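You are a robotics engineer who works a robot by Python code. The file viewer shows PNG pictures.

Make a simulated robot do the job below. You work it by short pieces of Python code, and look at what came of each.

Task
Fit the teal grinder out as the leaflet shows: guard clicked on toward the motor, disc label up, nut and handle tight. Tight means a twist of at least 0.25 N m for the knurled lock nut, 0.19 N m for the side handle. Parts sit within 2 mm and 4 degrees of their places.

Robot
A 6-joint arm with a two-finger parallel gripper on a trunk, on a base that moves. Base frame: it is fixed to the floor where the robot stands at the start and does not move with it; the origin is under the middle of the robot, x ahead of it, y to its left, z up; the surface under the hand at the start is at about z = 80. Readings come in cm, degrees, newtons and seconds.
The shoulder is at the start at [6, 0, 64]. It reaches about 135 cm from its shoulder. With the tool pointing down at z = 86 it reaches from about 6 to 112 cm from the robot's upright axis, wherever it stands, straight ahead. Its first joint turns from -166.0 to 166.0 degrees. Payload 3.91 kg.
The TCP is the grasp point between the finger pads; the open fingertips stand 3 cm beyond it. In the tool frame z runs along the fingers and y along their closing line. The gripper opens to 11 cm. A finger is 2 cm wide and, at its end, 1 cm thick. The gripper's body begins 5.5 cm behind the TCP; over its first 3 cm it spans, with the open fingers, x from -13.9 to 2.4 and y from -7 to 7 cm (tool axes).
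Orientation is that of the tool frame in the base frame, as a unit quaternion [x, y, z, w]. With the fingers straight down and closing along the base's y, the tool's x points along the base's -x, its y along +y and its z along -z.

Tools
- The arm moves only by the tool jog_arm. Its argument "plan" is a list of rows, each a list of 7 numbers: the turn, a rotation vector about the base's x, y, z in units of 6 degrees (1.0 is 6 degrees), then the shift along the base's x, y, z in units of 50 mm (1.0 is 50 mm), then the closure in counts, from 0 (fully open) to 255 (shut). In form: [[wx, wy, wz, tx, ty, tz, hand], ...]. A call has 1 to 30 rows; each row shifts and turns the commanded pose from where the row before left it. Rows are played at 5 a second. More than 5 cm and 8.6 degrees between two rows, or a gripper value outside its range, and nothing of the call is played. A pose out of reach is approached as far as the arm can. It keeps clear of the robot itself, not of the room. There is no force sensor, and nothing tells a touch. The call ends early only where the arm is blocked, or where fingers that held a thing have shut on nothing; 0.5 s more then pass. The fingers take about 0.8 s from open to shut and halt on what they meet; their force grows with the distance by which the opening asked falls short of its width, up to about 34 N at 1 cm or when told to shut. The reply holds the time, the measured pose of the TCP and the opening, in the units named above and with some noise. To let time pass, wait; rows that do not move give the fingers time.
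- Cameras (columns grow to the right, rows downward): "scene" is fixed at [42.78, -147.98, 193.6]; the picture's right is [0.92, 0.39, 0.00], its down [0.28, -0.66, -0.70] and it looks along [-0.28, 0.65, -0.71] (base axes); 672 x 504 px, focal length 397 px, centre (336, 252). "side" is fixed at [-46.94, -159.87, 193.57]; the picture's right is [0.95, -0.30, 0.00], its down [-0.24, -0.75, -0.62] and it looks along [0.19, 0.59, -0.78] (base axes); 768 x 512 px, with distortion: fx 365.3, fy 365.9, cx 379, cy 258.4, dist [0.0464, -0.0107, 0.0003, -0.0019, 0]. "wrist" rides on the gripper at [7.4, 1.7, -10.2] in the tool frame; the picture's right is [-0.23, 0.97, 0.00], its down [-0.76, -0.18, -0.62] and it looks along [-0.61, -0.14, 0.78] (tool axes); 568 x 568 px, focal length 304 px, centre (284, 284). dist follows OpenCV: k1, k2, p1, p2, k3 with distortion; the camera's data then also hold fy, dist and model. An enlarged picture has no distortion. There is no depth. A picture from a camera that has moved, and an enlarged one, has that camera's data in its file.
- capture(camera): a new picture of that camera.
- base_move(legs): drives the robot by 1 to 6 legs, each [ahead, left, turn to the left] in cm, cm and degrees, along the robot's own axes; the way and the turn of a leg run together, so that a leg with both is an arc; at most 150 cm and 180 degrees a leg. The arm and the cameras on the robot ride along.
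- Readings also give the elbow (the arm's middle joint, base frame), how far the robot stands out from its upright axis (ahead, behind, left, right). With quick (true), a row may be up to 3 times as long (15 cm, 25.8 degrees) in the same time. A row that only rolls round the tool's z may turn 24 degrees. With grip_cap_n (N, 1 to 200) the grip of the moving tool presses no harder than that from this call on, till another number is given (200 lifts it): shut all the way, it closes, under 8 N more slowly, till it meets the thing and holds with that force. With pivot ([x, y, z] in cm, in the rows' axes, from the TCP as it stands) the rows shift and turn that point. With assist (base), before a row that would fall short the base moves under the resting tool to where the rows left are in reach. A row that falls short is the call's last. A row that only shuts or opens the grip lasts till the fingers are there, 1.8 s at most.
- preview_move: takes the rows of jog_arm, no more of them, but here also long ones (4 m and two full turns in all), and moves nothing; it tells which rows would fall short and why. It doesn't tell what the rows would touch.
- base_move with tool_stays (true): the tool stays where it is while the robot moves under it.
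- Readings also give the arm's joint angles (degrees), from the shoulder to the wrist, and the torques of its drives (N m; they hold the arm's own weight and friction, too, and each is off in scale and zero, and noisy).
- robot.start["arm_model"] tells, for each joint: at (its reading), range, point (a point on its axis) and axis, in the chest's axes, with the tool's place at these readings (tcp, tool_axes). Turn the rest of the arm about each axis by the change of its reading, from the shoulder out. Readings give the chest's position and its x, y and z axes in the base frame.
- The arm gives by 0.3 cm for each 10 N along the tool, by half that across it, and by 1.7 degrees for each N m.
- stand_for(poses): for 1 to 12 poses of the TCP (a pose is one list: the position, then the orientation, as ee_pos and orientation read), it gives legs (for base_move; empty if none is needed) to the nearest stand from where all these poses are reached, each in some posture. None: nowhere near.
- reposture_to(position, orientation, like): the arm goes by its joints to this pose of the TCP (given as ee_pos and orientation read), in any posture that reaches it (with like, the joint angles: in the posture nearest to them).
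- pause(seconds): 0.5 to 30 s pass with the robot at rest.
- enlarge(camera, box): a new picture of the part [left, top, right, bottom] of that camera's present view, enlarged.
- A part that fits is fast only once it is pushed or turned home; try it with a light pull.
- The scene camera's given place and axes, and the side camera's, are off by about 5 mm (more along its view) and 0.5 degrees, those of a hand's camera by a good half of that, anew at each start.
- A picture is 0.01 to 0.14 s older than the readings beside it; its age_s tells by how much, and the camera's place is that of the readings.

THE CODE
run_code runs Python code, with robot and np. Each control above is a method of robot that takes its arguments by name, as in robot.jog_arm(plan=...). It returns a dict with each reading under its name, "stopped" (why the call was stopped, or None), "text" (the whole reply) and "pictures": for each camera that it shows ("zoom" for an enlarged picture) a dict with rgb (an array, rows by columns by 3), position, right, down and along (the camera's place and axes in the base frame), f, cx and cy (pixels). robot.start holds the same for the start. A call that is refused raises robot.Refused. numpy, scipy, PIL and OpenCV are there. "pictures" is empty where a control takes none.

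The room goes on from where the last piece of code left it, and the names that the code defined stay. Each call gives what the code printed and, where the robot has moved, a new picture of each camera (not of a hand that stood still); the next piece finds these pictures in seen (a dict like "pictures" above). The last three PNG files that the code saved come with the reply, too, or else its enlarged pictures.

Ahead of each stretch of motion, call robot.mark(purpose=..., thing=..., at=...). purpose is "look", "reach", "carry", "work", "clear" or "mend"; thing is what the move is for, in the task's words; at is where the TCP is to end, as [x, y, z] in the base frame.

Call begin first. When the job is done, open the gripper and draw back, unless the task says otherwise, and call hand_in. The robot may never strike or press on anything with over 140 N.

Request:
begin()

```text
The code runs in /workdir/runs/start0.
t: 0.0
ee_pos: [53.84, -18.77, 112.06]
orientation: [0.0, 1.0, 0.001, -0.001]
finger_gap: 10.99
joint angles: [21.4, -7.5, 0.0, 92.7, 0.0, 94.8, -21.4]
joint torques: [0.72, -20.18, 1.59, -19.78, 0.55, 0.08, 0.02]
elbow: [3.14, 0.97, 123.34]
robot x, y, heading: [-0.47, -0.16, -0.1]
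stands out: [67.8, 30.5, 30.5, 30.5]
chest position: [6.2, 0.02, 64.03]
chest axes: [[1.0, 0.0, -0.0023], [0.0, 1.0, 0.0005], [0.0023, -0.0005, 1.0]]
at 0 s; pictures: scene, wrist, side
```

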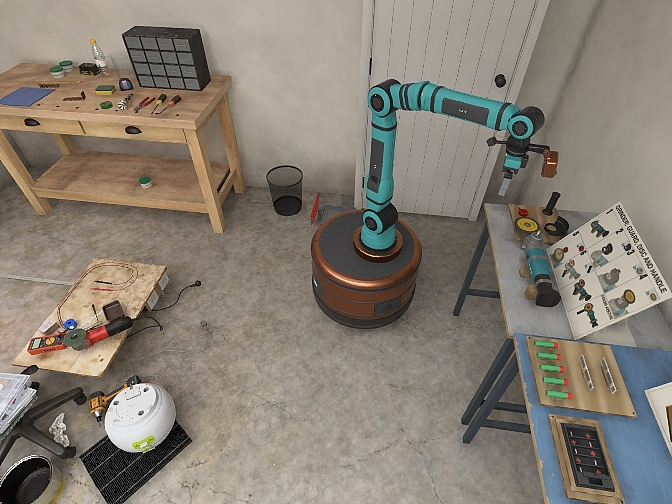

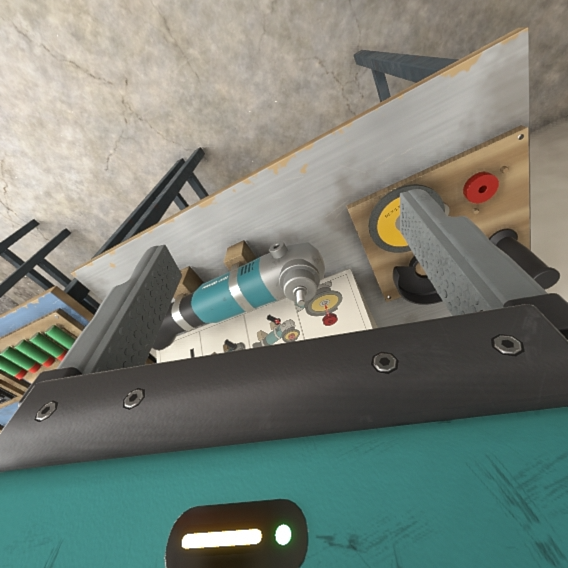

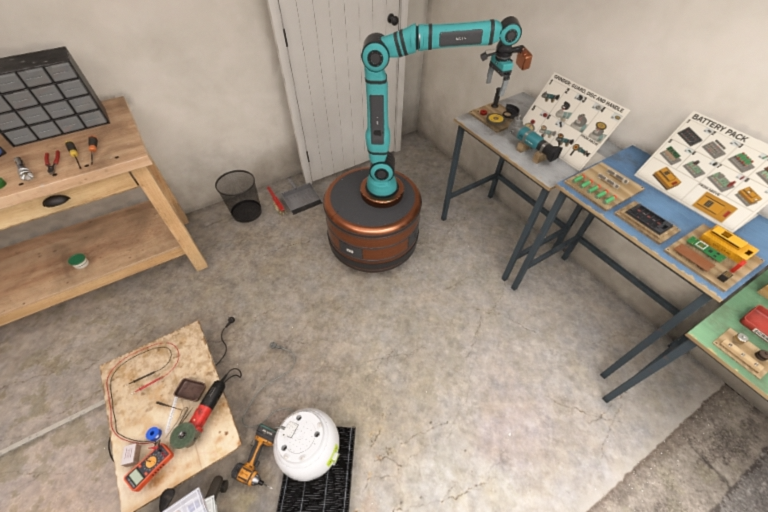

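```python
from PIL import Image
import json
def sv(p,name):
    Image.fromarray(p['rgb']).save(name)
print({k:v for k,v in robot.start.items() if k not in('pictures',)})
r=robot.enlarge(camera='scene',box=[545,195,672,345]); sv(r['pictures']['zoom'],'a.png'); print(r['text'])
r=robot.enlarge(camera='side',box=[515,65,635,175]); sv(r['pictures']['zoom'],'b.png')
r=robot.enlarge(camera='scene',box=[485,185,597,315]); sv(r['pictures']['zoom'],'c.png')
print({k:v for k,v in r['pictures']['zoom'].items() if k!='rgb'})
```

```text
{'stopped': None, 'text': 't: 0.0\nee_pos: [53.84, -18.77, 112.06]\norientation: [0.0, 1.0, 0.001, -0.001]\nfinger_gap: 10.99\njoint angles: [21.4, -7.5, 0.0, 92.7, 0.0, 94.8, -21.4]\njoint torques: [0.72, -20.18, 1.59, -19.78, 0.55, 0.08, 0.02]\nelbow: [3.14, 0.97, 123.34]\nrobot x, y, heading: [-0.47, -0.16, -0.1]\nstands out: [67.8, 30.5, 30.5, 30.5]\nchest position: [6.2, 0.02, 64.03]\nchest axes: [[1.0, 0.0, -0.0023], [0.0, 1.0, 0.0005], [0.0023, -0.0005, 1.0]]', 't': 0.0, 'ee_pos': [53.84, -18.77, 112.06], 'orientation': [0.0, 1.0, 0.001, -0.001], 'finger_gap': 10.99, 'joint angles': [21.4, -7.5, 0.0, 92.7, 0.0, 94.8, -21.4], 'joint torques': [0.72, -20.18, 1.59, -19.78, 0.55, 0.08, 0.02], 'elbow': [3.14, 0.97, 123.34], 'robot x, y, heading': [-0.47, -0.16, -0.1], 'stands out': [67.8, 30.5, 30.5, 30.5], 'chest position': [6.2, 0.02, 64.03], 'chest axes': [[1.0, 0.0, -0.0023], [0.0, 1.0, 0.0005], [0.0023, -0.0005, 1.0]], 'arm_model': {'at': [21.45, -7.5, 0.0, 92.68, 0.02, 94.76, -21.44], 'range': [[-164.0, 164.0], [-84.0, 118.0], [0.0, 0.0], [2.0, 147.0], [-164.0, 164.0], [-115.0, 115.0], [-172.0, 172.0]], 'point': [[-0.11, 0.03, -14.93], [-0.15, 0.03, 0.07], [-2.35, 0.89, 17.69], [-3.21, 1.22, 59.43], [12.65, -5.02, 65.55], [47.15, -18.57, 68.77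], [47.18, -18.58, 61.77]], 'axis': [[0.0023, -0.0005, -1.0], [0.3656, 0.9308, 0.0003], [0.0, 0.0, 0.0], [0.3656, 0.9308, 0.0003], [0.9273, -0.3643, 0.0863], [0.3656, 0.9308, 0.0007], [0.0035, -0.0006, -1.0]], 'slides': [False, False, False, False, False, False, False], 'tcp': [47.22, -18.58, 48.27], 'tool_axes': [[-1.0, 0.0001, -0.0035], [0.0001, 1.0, -0.0006], [0.0035, -0.0006, -1.0]]}}
3.36 times; it has an f, cx and cy of its own
{'position': array([  42.78, -147.98,  193.6 ]), 'right': array([0.9198, 0.3923, 0.    ]), 'down': array([ 0.2793, -0.655 , -0.7021]), 'along': array([-0.2754,  0.6459, -0.712 ]), 'f': 1539.5, 'cx': -458.8, 'cy': 259.8, 'age_s': 0.095}
at 0 s; pictures: a.png, b.png, c.png
```

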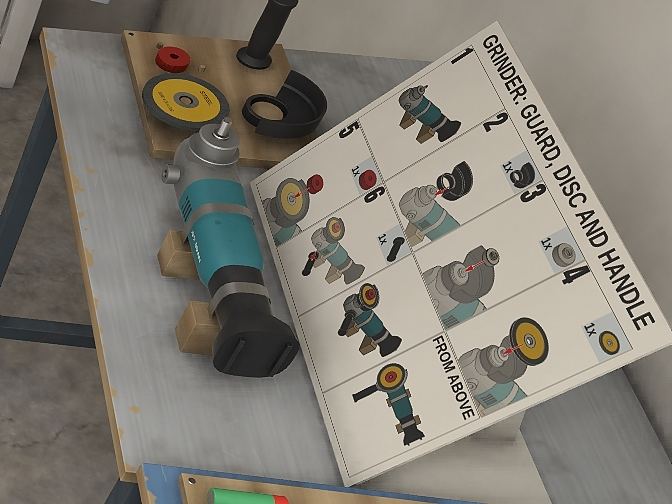

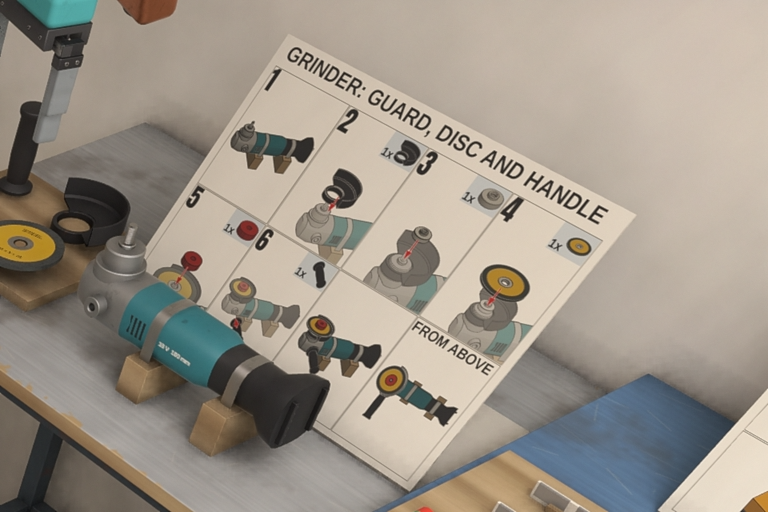

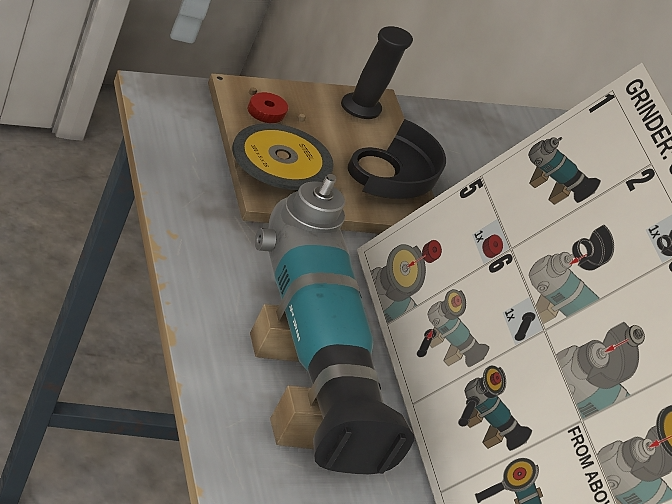

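```python
def zoom(cam,box,name=None,rot=0):
    r=robot.enlarge(camera=cam,box=box); p=r['pictures']['zoom']
    if name:
        im=Image.fromarray(p['rgb'])
        if rot: im=im.rotate(rot,expand=True,resample=Image.BICUBIC)
        im.save(name)
    return p
z1=zoom('side',[550,80,610,120],'a.png')
z2=zoom('side',[565,100,625,140],'b.png')
z3=zoom('side',[540,115,600,165],'c.png')
```

```text
at 0 s; pictures: a.png, b.png, c.png
```

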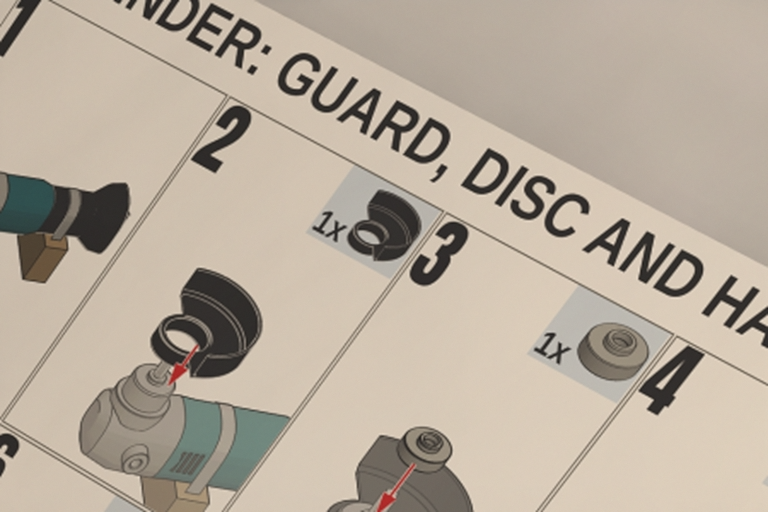

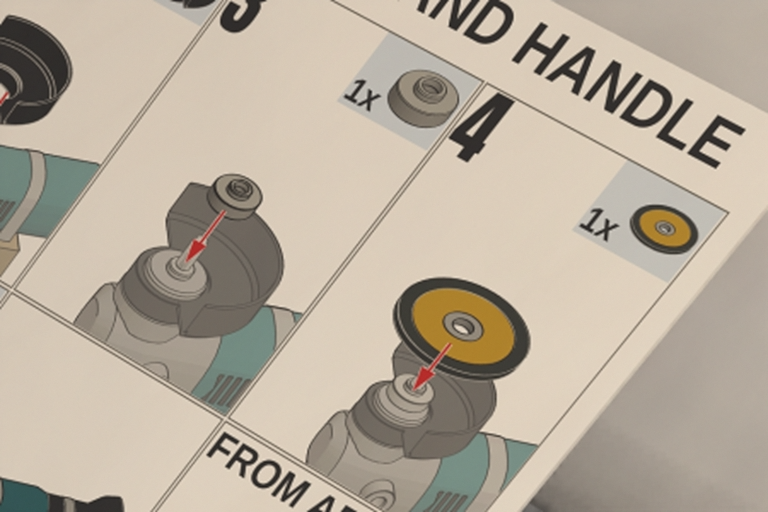

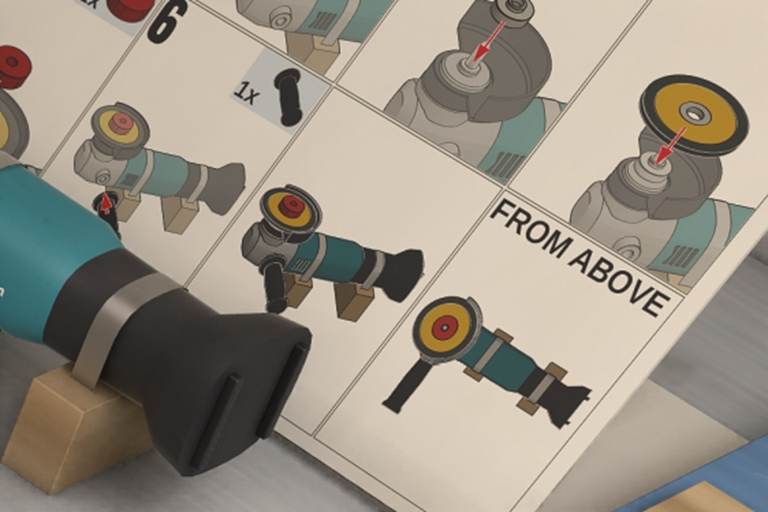

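```python
z4=zoom('scene',[505,185,577,239],'a.png')
z5=zoom('side',[465,85,540,135],'b.png')
z6=zoom('wrist',[335,110,568,343],'c.png')
```

```text
at 0 s; pictures: a.png, b.png, c.png
```

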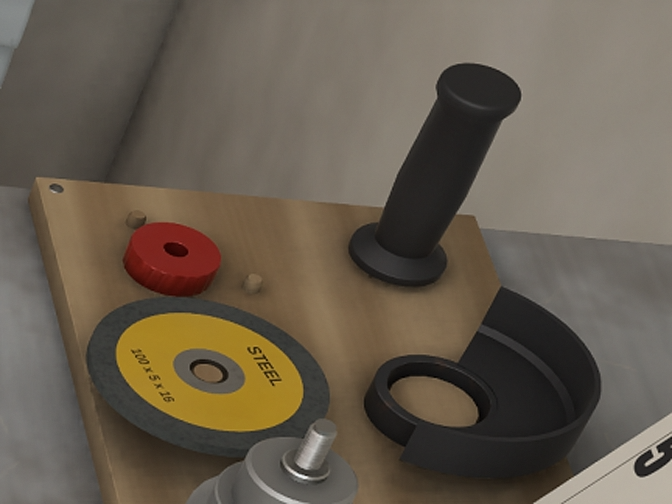

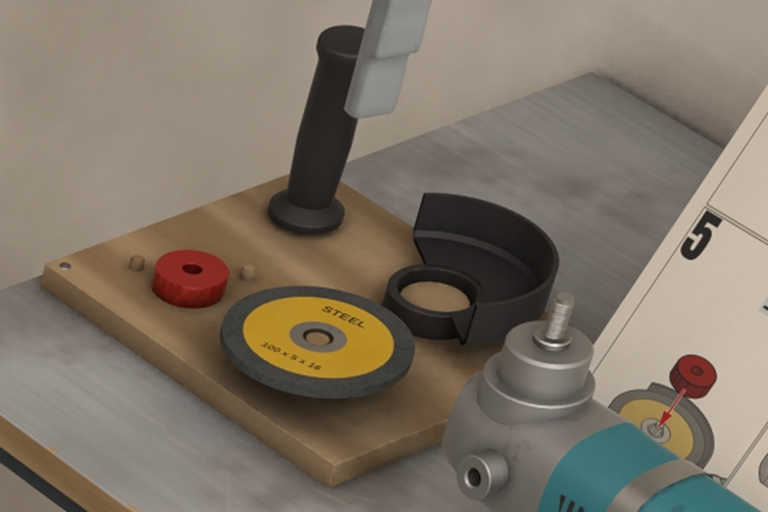

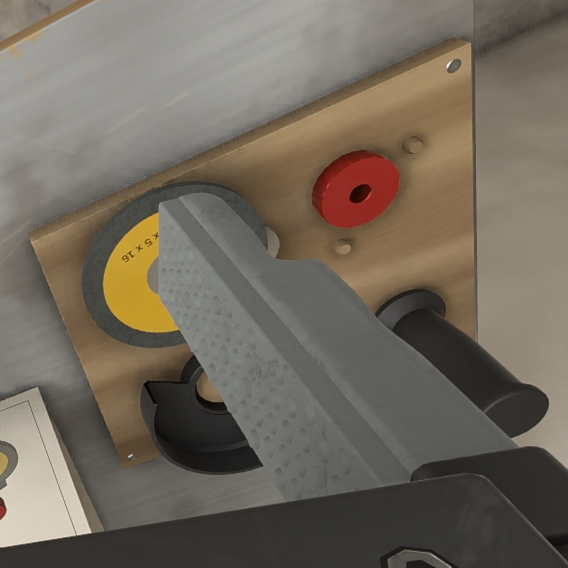

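```python
z7=zoom('wrist',[410,160,505,255],'a.png')
z8=zoom('scene',[510,202,550,232],'b.png')
z9=zoom('wrist',[245,230,340,325],'c.png')
```

```text
at 0 s; pictures: a.png, b.png, c.png
```

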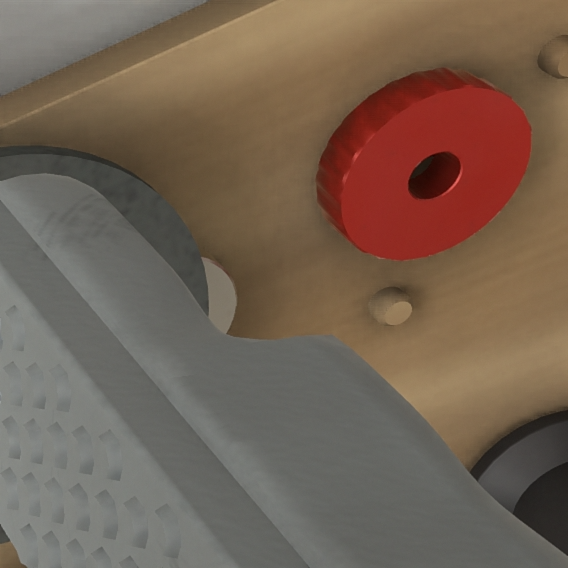

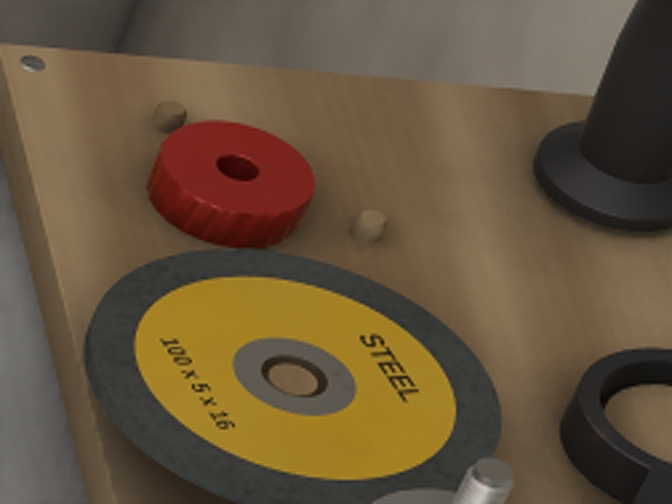

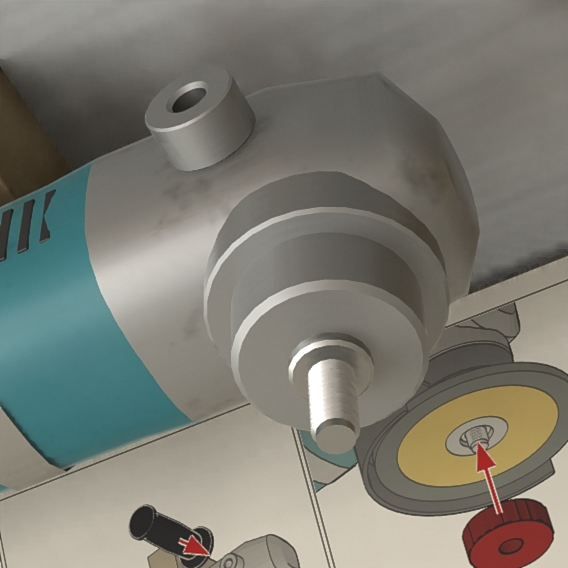

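```python
from scipy.spatial.transform import Rotation as Rot
def ray(p,u,v):
    d=np.array(p['right'])*(u-p['cx'])/p['f']+np.array(p['down'])*(v-p['cy'])/p.get('fy',p['f'])+np.array(p['along'])
    return np.array(p['position'],float),d/np.linalg.norm(d)
def tri(obs):
    A=np.zeros((3,3));b=np.zeros(3);R=[ray(*o) for o in obs]
    for o,d in R:
        M=np.eye(3)-np.outer(d,d);A+=M;b+=M@o
    x=np.linalg.solve(A,b)
    return x.round(2),[round(float(np.linalg.norm(np.cross(x-o,d))),2) for o,d in R]
def onz(p,u,v,z):
    o,d=ray(p,u,v);return o+d*(z-o[2])/d[2]
def proj(p,X):
    X=np.atleast_2d(X)-np.array(p['position']);z=X@np.array(p['along'])
    return np.c_[p['cx']+p['f']*(X@np.array(p['right']))/z,p['cy']+p.get('fy',p['f'])*(X@np.array(p['down']))/z]
print('spindle top',tri([(z4,323,427),(z5,565,298),(z9,336,436)]))
print('nut',tri([(z4,175,249),(z5,192,269),(z7,435,175)]))
print('peg1',tri([(z4,254,280),(z5,248,269),(z7,397,313)]))
print('disc',tri([(z4,208,371),(z5,318,337)]))
print('guard',tri([(z4,433,400),(z5,435,296)]))
print('handle top',tri([(z4,479,88),(z5,342,41),(z6,517,412)]))
print('boss',tri([(z5,472,478),(z9,187,98)]))
print('screw',tri([(z4,56,188),(z5,65,266),(z6,453,66)]))
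for k in ('wrist',): print({a:b for a,b in robot.start['pictures'][k].items() if a!='rgb'})
print({a:b for a,b in z9.items() if a!='rgb'})
za=zoom('scene',[510,222,566,264],'a.png')
zb=zoom('wrist',[150,200,350,400],'b.png')
zc=zoom('side',[505,115,565,165],'c.png')
```

```text
spindle top (array([ 69.42, -20.58,  95.76]), [0.54, 0.64, 0.4])
nut (array([65.43,  3.88, 84.68]), [0.63, 0.77, 0.64])
peg1 (array([69.01,  3.95, 84.01]), [0.57, 0.76, 0.6])
disc (array([66.77, -6.45, 86.1 ]), [0.57, 0.57])
guard (array([76.34, -2.51, 84.52]), [0.58, 0.58])
handle top (array([74.58,  8.41, 93.43]), [0.51, 0.64, 0.25])
boss (array([ 66.4 , -22.69,  87.41]), [0.29, 0.29])
screw (array([60.25,  7.9 , 83.53]), [0.76, 0.76, 0.81])
{'position': array([ 46.31, -17.  , 122.13]), 'right': array([0.2277, 0.9737, 0.001 ]), 'down': array([ 0.7623, -0.1789,  0.6219]), 'along': array([ 0.6058, -0.1409, -0.7831]), 'f': 304.5, 'cx': 284.0, 'cy': 284.0, 'age_s': 0.096}
{'position': array([ 46.31, -17.  , 122.13]), 'right': array([0.2277, 0.9737, 0.001 ]), 'down': array([ 0.7623, -0.1789,  0.6219]), 'along': array([ 0.6058, -0.1409, -0.7831]), 'f': 1820.3, 'cx': 233.2, 'cy': 322.9, 'age_s': 0.096}
at 0 s; pictures: a.png, b.png, c.png
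```

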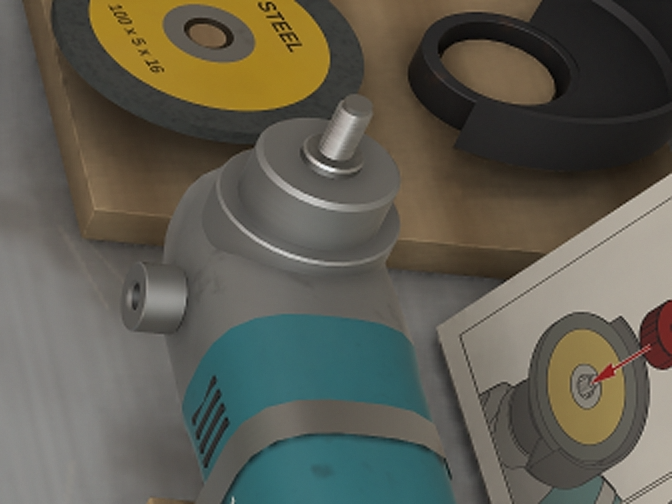

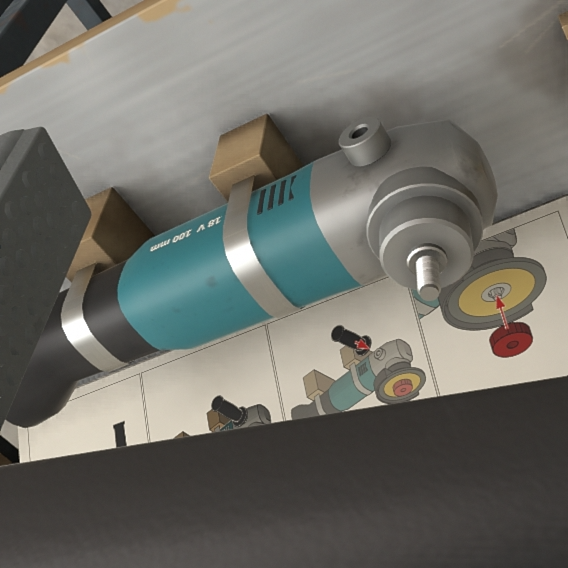

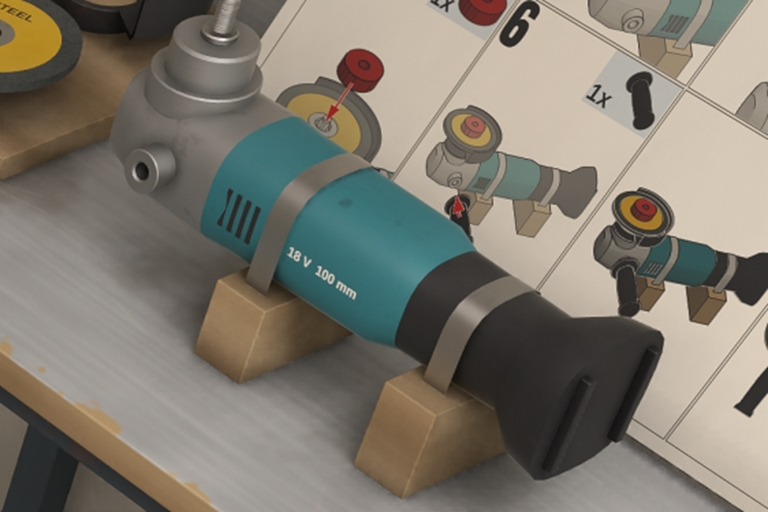

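```python
zg1=zoom('scene',[465,105,597,204],'a.png')
zg2=zoom('side',[445,10,580,100],'b.png')
w0=robot.start['pictures']['wrist']; s0=robot.start['pictures']['scene']
zt=zoom('side',[440,65,650,205],'c.png')
zs=zoom('scene',[472,190,672,340]); 
```

```text
at 0 s; pictures: a.png, b.png, c.png
```

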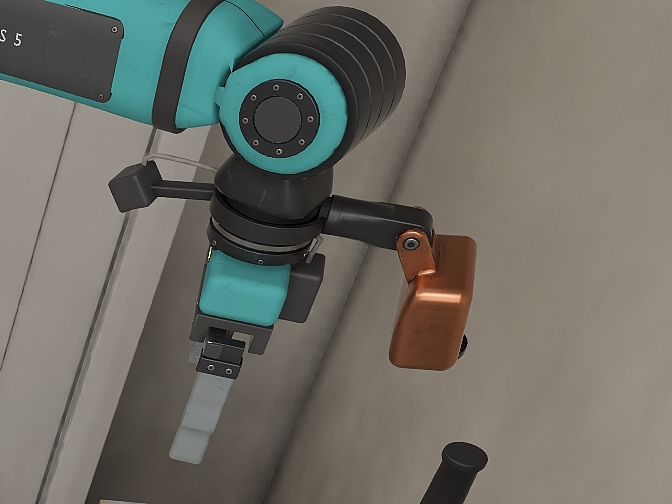

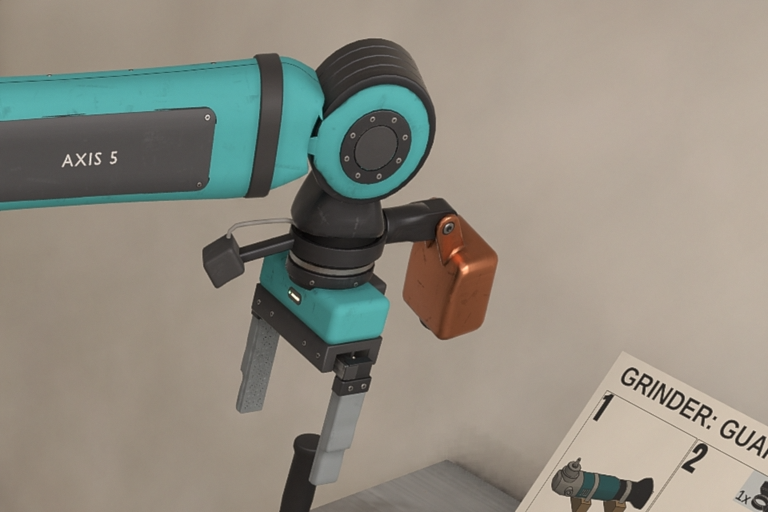

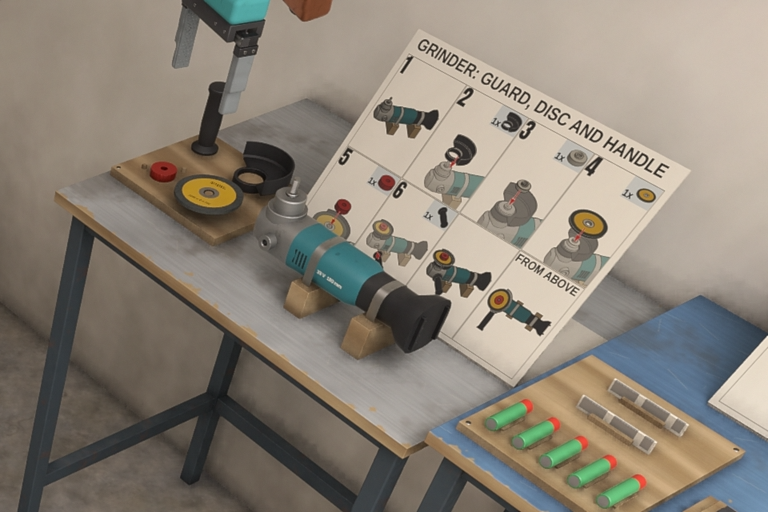

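```python
sv(zs,'a.png')
Image.fromarray(w0['rgb']).resize((1136,1136),Image.BICUBIC).save('b.png')
```

```text
at 0 s; pictures: a.png, b.png
```

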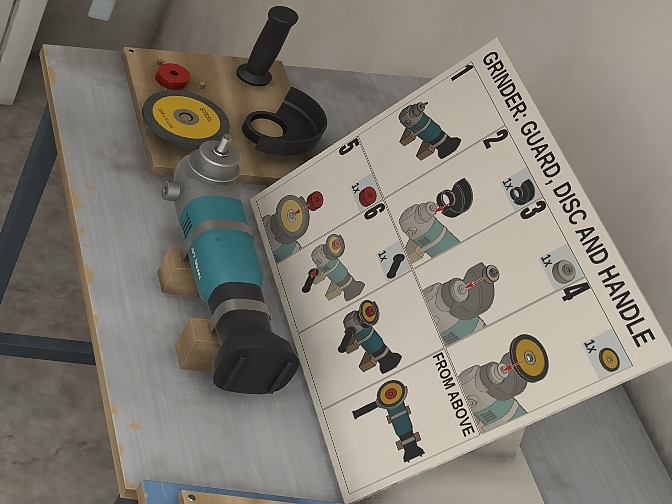

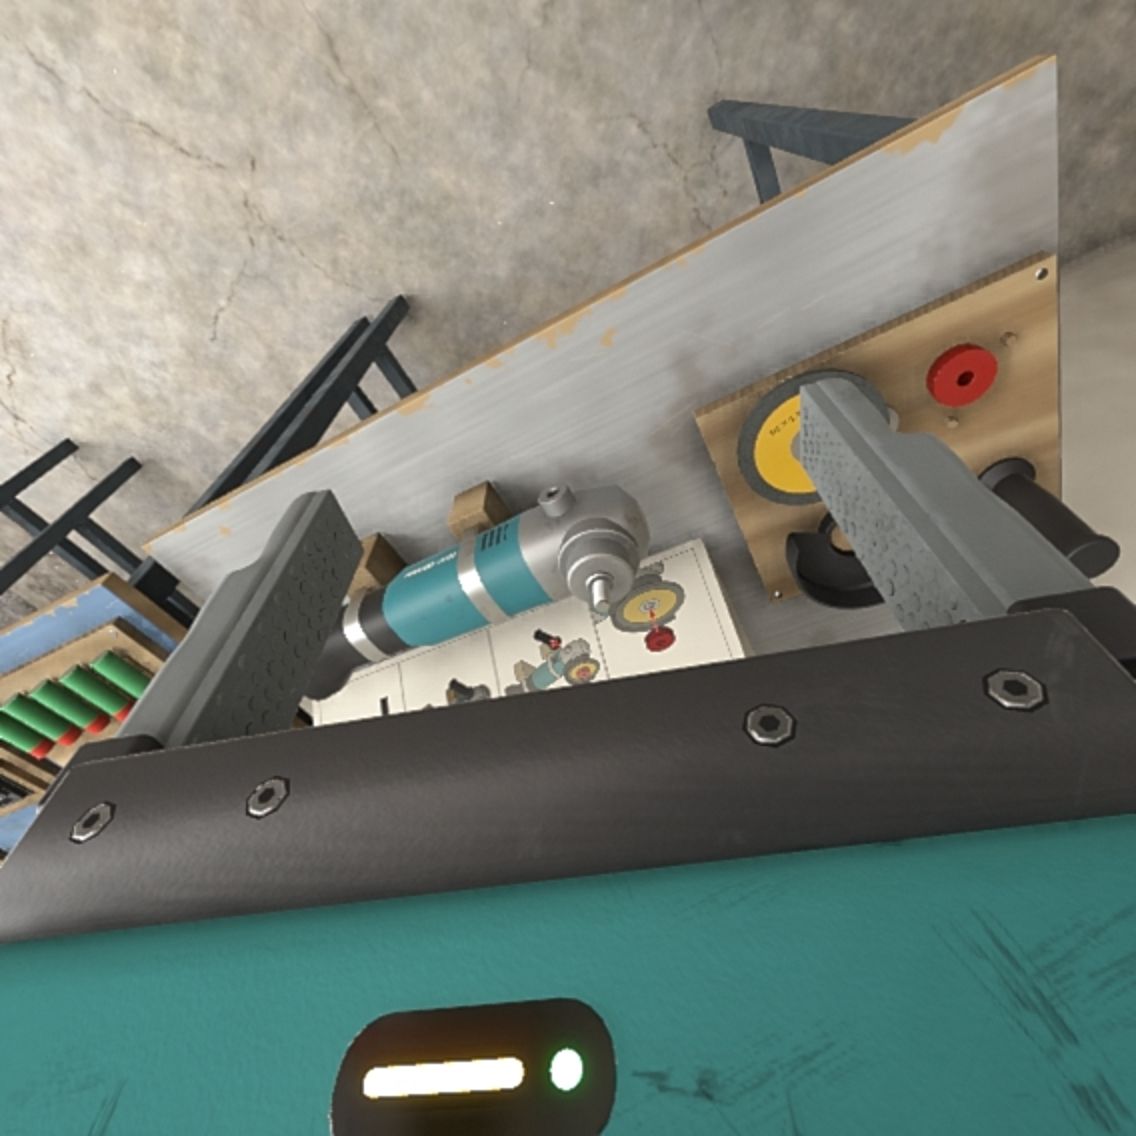

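```python
from scipy.optimize import least_squares
from PIL import ImageDraw
def pose(r):
    return np.array(r['ee_pos'],float),Rot.from_quat(r['orientation']).as_matrix()
P0,R0=pose(robot.start)
tips=np.array([[sx,sy*5.5,3] for sy in(-1,1) for sx in (1,-1)],float)
print(proj(w0,P0+tips@R0.T)*2)
zfl=zoom('wrist',[115,225,210,320],'a.png'); zfr=zoom('wrist',[375,170,470,265],'b.png')
print(proj(zfl,P0+tips@R0.T),proj(zfr,P0+tips@R0.T))
pts={
'spin':[('S',z4,323,427),('D',z5,565,298),('W',z9,336,436)],
'nut':[('S',z4,175,249),('D',z5,192,269),('W',z7,435,175)],
'peg1':[('S',z4,254,280),('D',z5,248,269),('W',z7,397,313)],
'disc':[('S',z4,209,370),('D',z5,318,336)],
'guard':[('S',z4,433,400),('D',z5,435,296)],
'htop':[('S',z4,479,88),('D',z5,342,41),('W',z6,517,412)],
'boss':[('D',z5,472,478),('W',z9,187,98),('S',za,135,296)],
'screw':[('S',z4,56,188),('D',z5,65,266),('W',z6,453,66)],
'tab1':[('S',zs,42,44),('D',zt,55,192),('W',w0,528,27.5)],
'tab2':[('S',zs,126,488),('D',zt,406,447),('W',w0,72,274)],
'leafTL':[('S',zs,497,39),('D',zt,418,31)],
'leafBR':[('S',zs,347,502),('D',zt,515,386)],
'leafBL':[('S',zs,250,199),('W',z6,37,387)],
'tray1':[('S',za,90,208),('D',z5,332,466),('W',z6,31,240)],
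'tray0':[('S',z4,36,178),('D',z5,44,263),('W',z6,470,42)],
}
def adj(p,x):
    Rm=Rot.from_rotvec(x[3:]).as_matrix();q=dict(p)
    q['position']=np.array(p['position'])+x[:3]
    for k in('right','down','along'):q[k]=Rm@np.array(p[k])
    return q
names=list(pts)
X0=np.array([tri([o[1:] for o in pts[n]])[0] for n in names])
def res(x):
    c={'S':x[:6],'D':x[6:12],'W':x[12:18]};X=x[18:].reshape(-1,3);r=[]
    for n,Xi in zip(names,X):
        for k,p,u,v in pts[n]: r+=list((proj(adj(p,c[k]),Xi)[0]-[u,v])/1.2)
    for k,s in(('S',1),('D',1),('W',.6)): r+=list(c[k][:3]/(.4*s))+list(c[k][3:]/np.radians(.4*s))
    return np.array(r)
s=least_squares(res,np.r_[np.zeros(18),X0.ravel()])
print(s.cost,s.x[:18].reshape(3,6).round(4))
for n,X in zip(names,s.x[18:].reshape(-1,3)):print(n,X.round(2))
cS,cD,cW=s.x[:18].reshape(3,6)
print('leafTR',onz(adj(zt,cD),690,170,s.x[18:].reshape(-1,3)[names.index('leafTL')][2]))
```

```text
[[343.87469817 493.52294653]
 [377.31974491 555.43844992]
 [795.98022599 397.79063344]
 [796.00738259 474.0559617 ]]
[[ 340.48984084  130.18820947]
 [ 440.45703063  315.25354745]
 [1691.83252112 -155.95551714]
 [1691.91369216   72.00142378]] [[-1214.01015916   458.98820947]
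 [-1114.04296937   644.05354745]
 [  137.33252112   172.84448286]
 [  137.41369216   400.80142378]]
10.875799254611442 [[ 0.0752  0.1966 -0.1955 -0.0046 -0.0018 -0.0102]
 [-0.001  -0.1889  0.1785  0.0008 -0.0002 -0.0025]
 [-0.0267 -0.0028  0.0061  0.0014 -0.0016  0.0016]]
spin [ 70.67 -20.47  94.97]
nut [67.07  5.18 83.03]
peg1 [70.78  5.27 82.32]
disc [68.75 -5.08 84.59]
guard [78.45 -1.17 82.93]
htop [76.86 10.36 91.56]
boss [ 66.82 -22.72  87.36]
screw [61.74  9.21 81.95]
tab1 [50.92  8.36 80.31]
tab2 [ 68.26 -59.12  80.23]
leafTL [ 92.53  -8.78 106.44]
leafBR [ 88.01 -53.43  81.05]
leafBL [ 77.65 -12.84  80.92]
tray1 [ 66.36 -12.3   81.77]
tray0 [60.78  9.8  81.89]
leafTR [103.02790808 -49.33034495 106.43689794]
at 0 s; pictures: a.png, b.png
```

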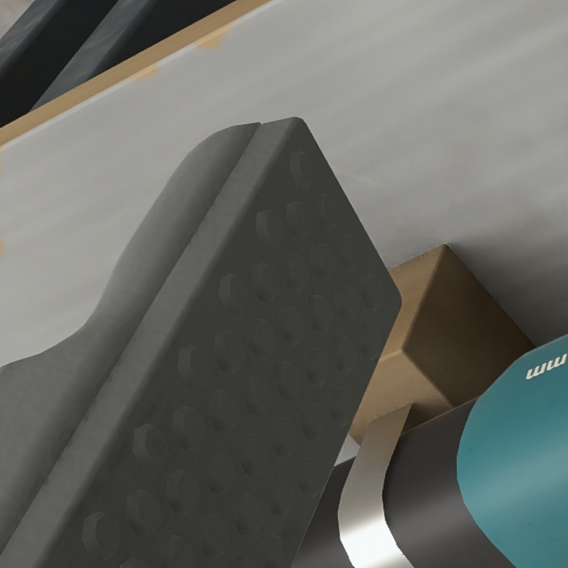

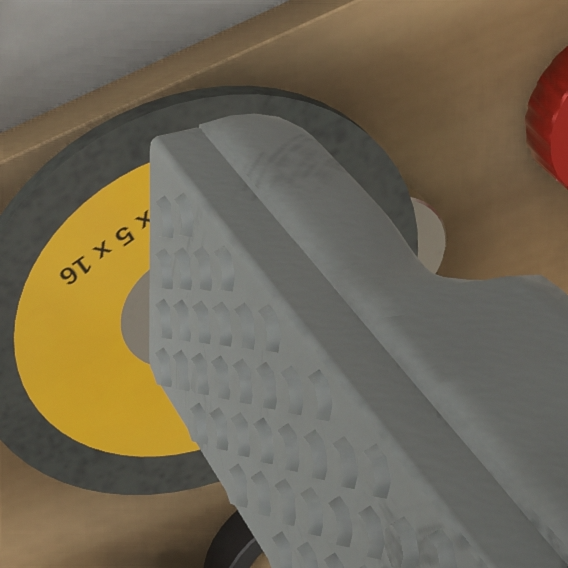

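```python
S=lambda p:adj(p,cS);D=lambda p:adj(p,cD);W=lambda p:adj(p,cW)
ga=zoom('scene',[538,210,578,240],'a.png');gb=zoom('side',[495,99,528,121],'b.png')
print(tri([(S(z4),500,288),(D(z5),423,193)]),tri([(S(z4),415,425),(D(z5),473,305),(W(z6),144,383)]))
print(tri([(S(z4),400,461),(D(z5),463,343)]))
print('flange edge',[onz(W(zfr),446,240,z).round(2) for z in (82.5,83,83.5)])
sv(zoom('side',[468,103,510,131]),'c.png')
```

```text
(array([80.13,  4.44, 85.56]), [0.0, 0.0]) (array([76.51, -6.68, 85.38]), [0.48, 0.43, 0.86])
(array([77.18, -6.17, 83.19]), [0.05, 0.05])
flange edge [array([69.48,  1.47, 82.5 ]), array([69.19,  1.24, 83.  ]), array([68.9,  1. , 83.5])]
at 0 s; pictures: a.png, b.png, c.png
```

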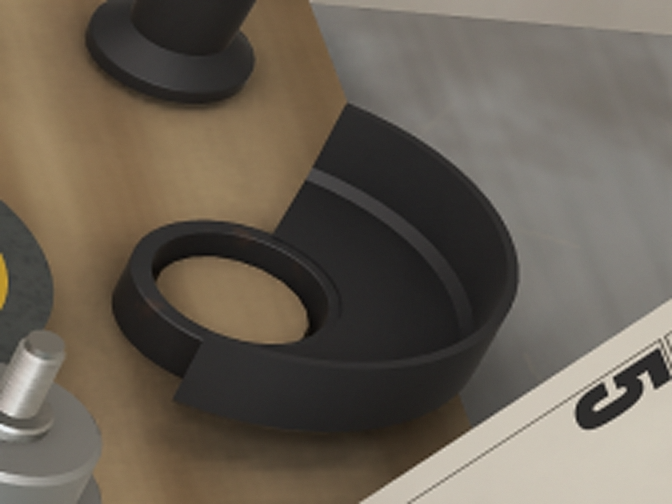

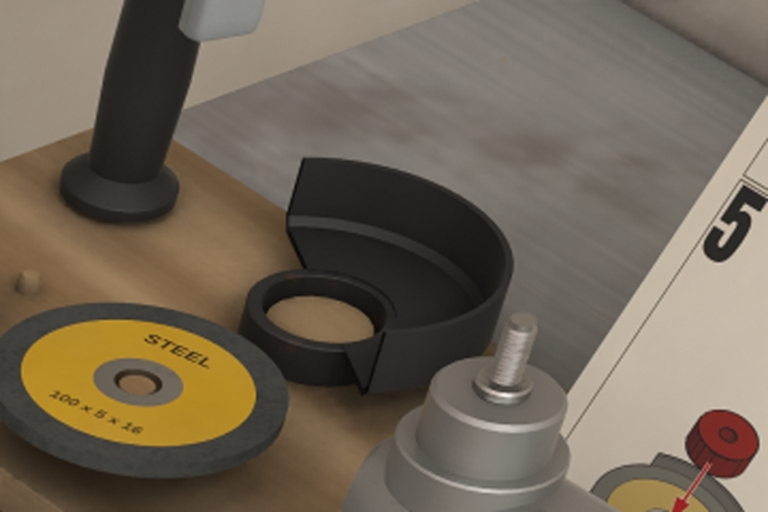

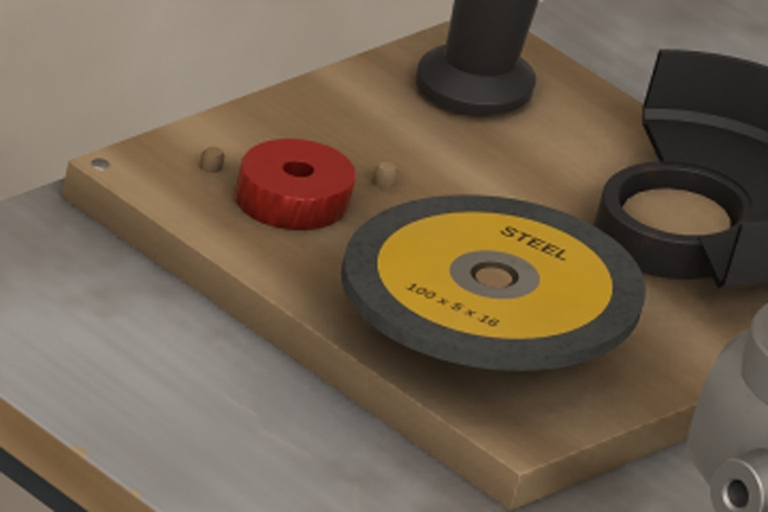

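```python
def Rz(a):return Rot.from_euler('z',a,degrees=True).as_matrix()
RD=np.diag([-1.,1,-1])
def down(yaw):return Rz(yaw)@RD
def camR(p):return np.c_[p['right'],p['down'],p['along']]
rs=[robot.capture(camera='wrist') for i in range(8)]
print(rs[0].keys()); print(rs[0]['text'])
for r in rs:
    p=r['pictures']['wrist'];print(r.get('t'),r.get('ee_pos'),r.get('orientation'),p['position'],p['along'],p['right'],r.get('joint torques'))
print(tri([(S(zg1),389,362),(D(zg2),440,338)]),tri([(S(zg1),452,368),(D(zg2),480,325)]))
print(tri([(S(zg1),170,458),(D(zg2),316,485)]),tri([(S(zg1),199,464),(D(zg2),336,480)]))
```

```text
dict_keys(['stopped', 'text', 'taken', 'pictures'])
taken
None None None [ 46.31 -17.   122.13] [ 0.6058 -0.1409 -0.7831] [0.2277 0.9737 0.001 ] None
None None None [ 46.31 -17.   122.13] [ 0.6058 -0.1409 -0.7831] [0.2277 0.9737 0.001 ] None
None None None [ 46.31 -17.   122.13] [ 0.6058 -0.1409 -0.7831] [0.2277 0.9737 0.001 ] None
None None None [ 46.31 -17.   122.13] [ 0.6058 -0.1409 -0.7831] [0.2277 0.9737 0.001 ] None
None None None [ 46.31 -17.   122.13] [ 0.6058 -0.1409 -0.7831] [0.2277 0.9737 0.001 ] None
None None None [ 46.31 -17.   122.13] [ 0.6058 -0.1409 -0.7831] [0.2277 0.9737 0.001 ] None
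None None None [ 46.31 -17.   122.13] [ 0.6058 -0.1409 -0.7831] [0.2277 0.9737 0.001 ] None
None None None [ 46.31 -17.   122.13] [ 0.6058 -0.1409 -0.7831] [0.2277 0.9737 0.001 ] None
(array([ 63.52, -20.95, 117.21]), [0.07, 0.07]) (array([ 67.23, -20.5 , 117.47]), [0.06, 0.06])
(array([ 52.53, -25.42, 109.44]), [0.04, 0.04]) (array([ 54.42, -25.21, 109.39]), [0.0, 0.0])
at 0 s; pictures: none, as the robot has not moved
```

```python
import cv2,time
def mosaic(rows=3):
    im=np.zeros((568*rows,568*4,3),np.uint8)
    for j in range(rows):
        for i in range(4):
            p=zoom('wrist',[142*i,142*j,142*i+142,142*j+142])
            if i==0 and j==0:q=dict(p)
            im[568*j:568*j+568,568*i:568*i+568]=p['rgb']
    q['rgb']=im;q['read']=last
    return q
CP=P0.copy();CR=R0.copy();HAND=0;last=robot.start
def cnt(gap):return float(np.clip(255*(1-gap/11.),0,255))
def rows_to(wps,hand=None,v=3.0,w=6.5,P=None,R=None,ease=True):
    # wps: list of (pos,R); one flowing path with soft start and end
    P=CP if P is None else P;R=CR if R is None else R
    Ps=[np.array(P,float)]+[np.array(a,float) for a,b in wps];Rs=[R]+[b for a,b in wps]
    rv=[Rot.from_matrix(Rs[i+1]@Rs[i].T).as_rotvec() for i in range(len(wps))]
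    L=np.array([max(np.linalg.norm(Ps[i+1]-Ps[i])/v,np.degrees(np.linalg.norm(rv[i]))/w,1e-6) for i in range(len(wps))])
    T=L.sum();n=int(np.ceil(T))
    wt=np.r_[.5,np.ones(n-1),.5] if (ease and n>=2) else np.ones(n)
    ss=np.cumsum(wt)/wt.sum()*T;cum=np.r_[0,np.cumsum(L)]
    out=[];pp=Ps[0];pr=Rs[0];h1=HAND if hand is None else hand
    for s_ in ss:
        i=min(np.searchsorted(cum,s_-1e-9)-1,len(wps)-1);i=max(i,0);a=min((s_-cum[i])/L[i],1)
        p=Ps[i]+a*(Ps[i+1]-Ps[i]);r=Rot.from_rotvec(a*rv[i]).as_matrix()@Rs[i]
        out.append([*map(float,np.degrees(Rot.from_matrix(r@pr.T).as_rotvec())/6),*map(float,(p-pp)/5),float(HAND+(h1-HAND)*s_/T) if s_<T-1e-9 else float(h1)])
        pp,pr=p,r
    return out
LOG=[]
def play(rows,show=True,**kw):
    global CP,CR,HAND,last
    r=robot.jog_arm(plan=rows,**kw)
    for x in rows:
        CR=Rot.from_rotvec(np.radians(np.array(x[:3])*6)).as_matrix()@CR;CP=CP+5*np.array(x[3:6])
    HAND=rows[-1][6];last=r;p,R=pose(r);LOG.append((CP.copy(),CR.copy(),r))
    if show:print('t',r['t'],'pos',p,'err',(p-CP).round(2),'rot err',np.degrees(Rot.from_matrix(R@CR.T).as_rotvec()).round(2),'gap',r['finger_gap'],'stop',r['stopped'],'\n  q',r['joint angles'],'tq',r['joint torques'])
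    return r
def go(pos,R=None,hand=None,v=3.0,w=6.5,via=[],**kw):
    return play(rows_to(list(via)+[(pos,CR if R is None else R)],hand,v,w),**kw)
t0=time.time();M=[mosaic()];print(time.time()-t0,M[0]['f'],M[0]['cx'],M[0]['cy'])
robot.mark(purpose='reach',thing='guard',at=[79.7,-2.2,85.1])
r=go([66,-11,106],down(20))
print(r['text'])
M.append(mosaic());sv(M[-1],'a.png')
```

```text
4.115043640136719 1217.8 1136.0 1136.0
t 2.6 pos [ 65.86 -10.95 105.81] err [-0.14  0.05 -0.19] rot err [-0.13  0.09  0.04] gap 10.99 stop None 
  q [10.3, 1.0, 0.0, 90.2, -0.1, 88.7, -30.3] tq [1.74, -30.11, 1.3, -19.9, 0.57, -0.03, 0.04]
t: 2.6
ee_pos: [65.86, -10.95, 105.81]
orientation: [-0.174, 0.985, -0.001, -0.001]
finger_gap: 10.99
joint angles: [10.3, 1.0, 0.0, 90.2, -0.1, 88.7, -30.3]
joint torques: [1.74, -30.11, 1.3, -19.9, 0.57, -0.03, 0.04]
elbow: [11.28, -0.89, 123.16]
joints allow a turn about the tool's z of: [200.0, -140.0]
robot x, y, heading: [-0.47, -0.16, -0.1]
stands out: [80.0, 30.5, 30.5, 30.5]
chest position: [6.25, 0.03, 64.03]
chest axes: [[1.0, 0.0, -0.003], [0.0, 1.0, 0.0004], [0.003, -0.0004, 1.0]]
at 3 s; pictures: scene, wrist, side
```

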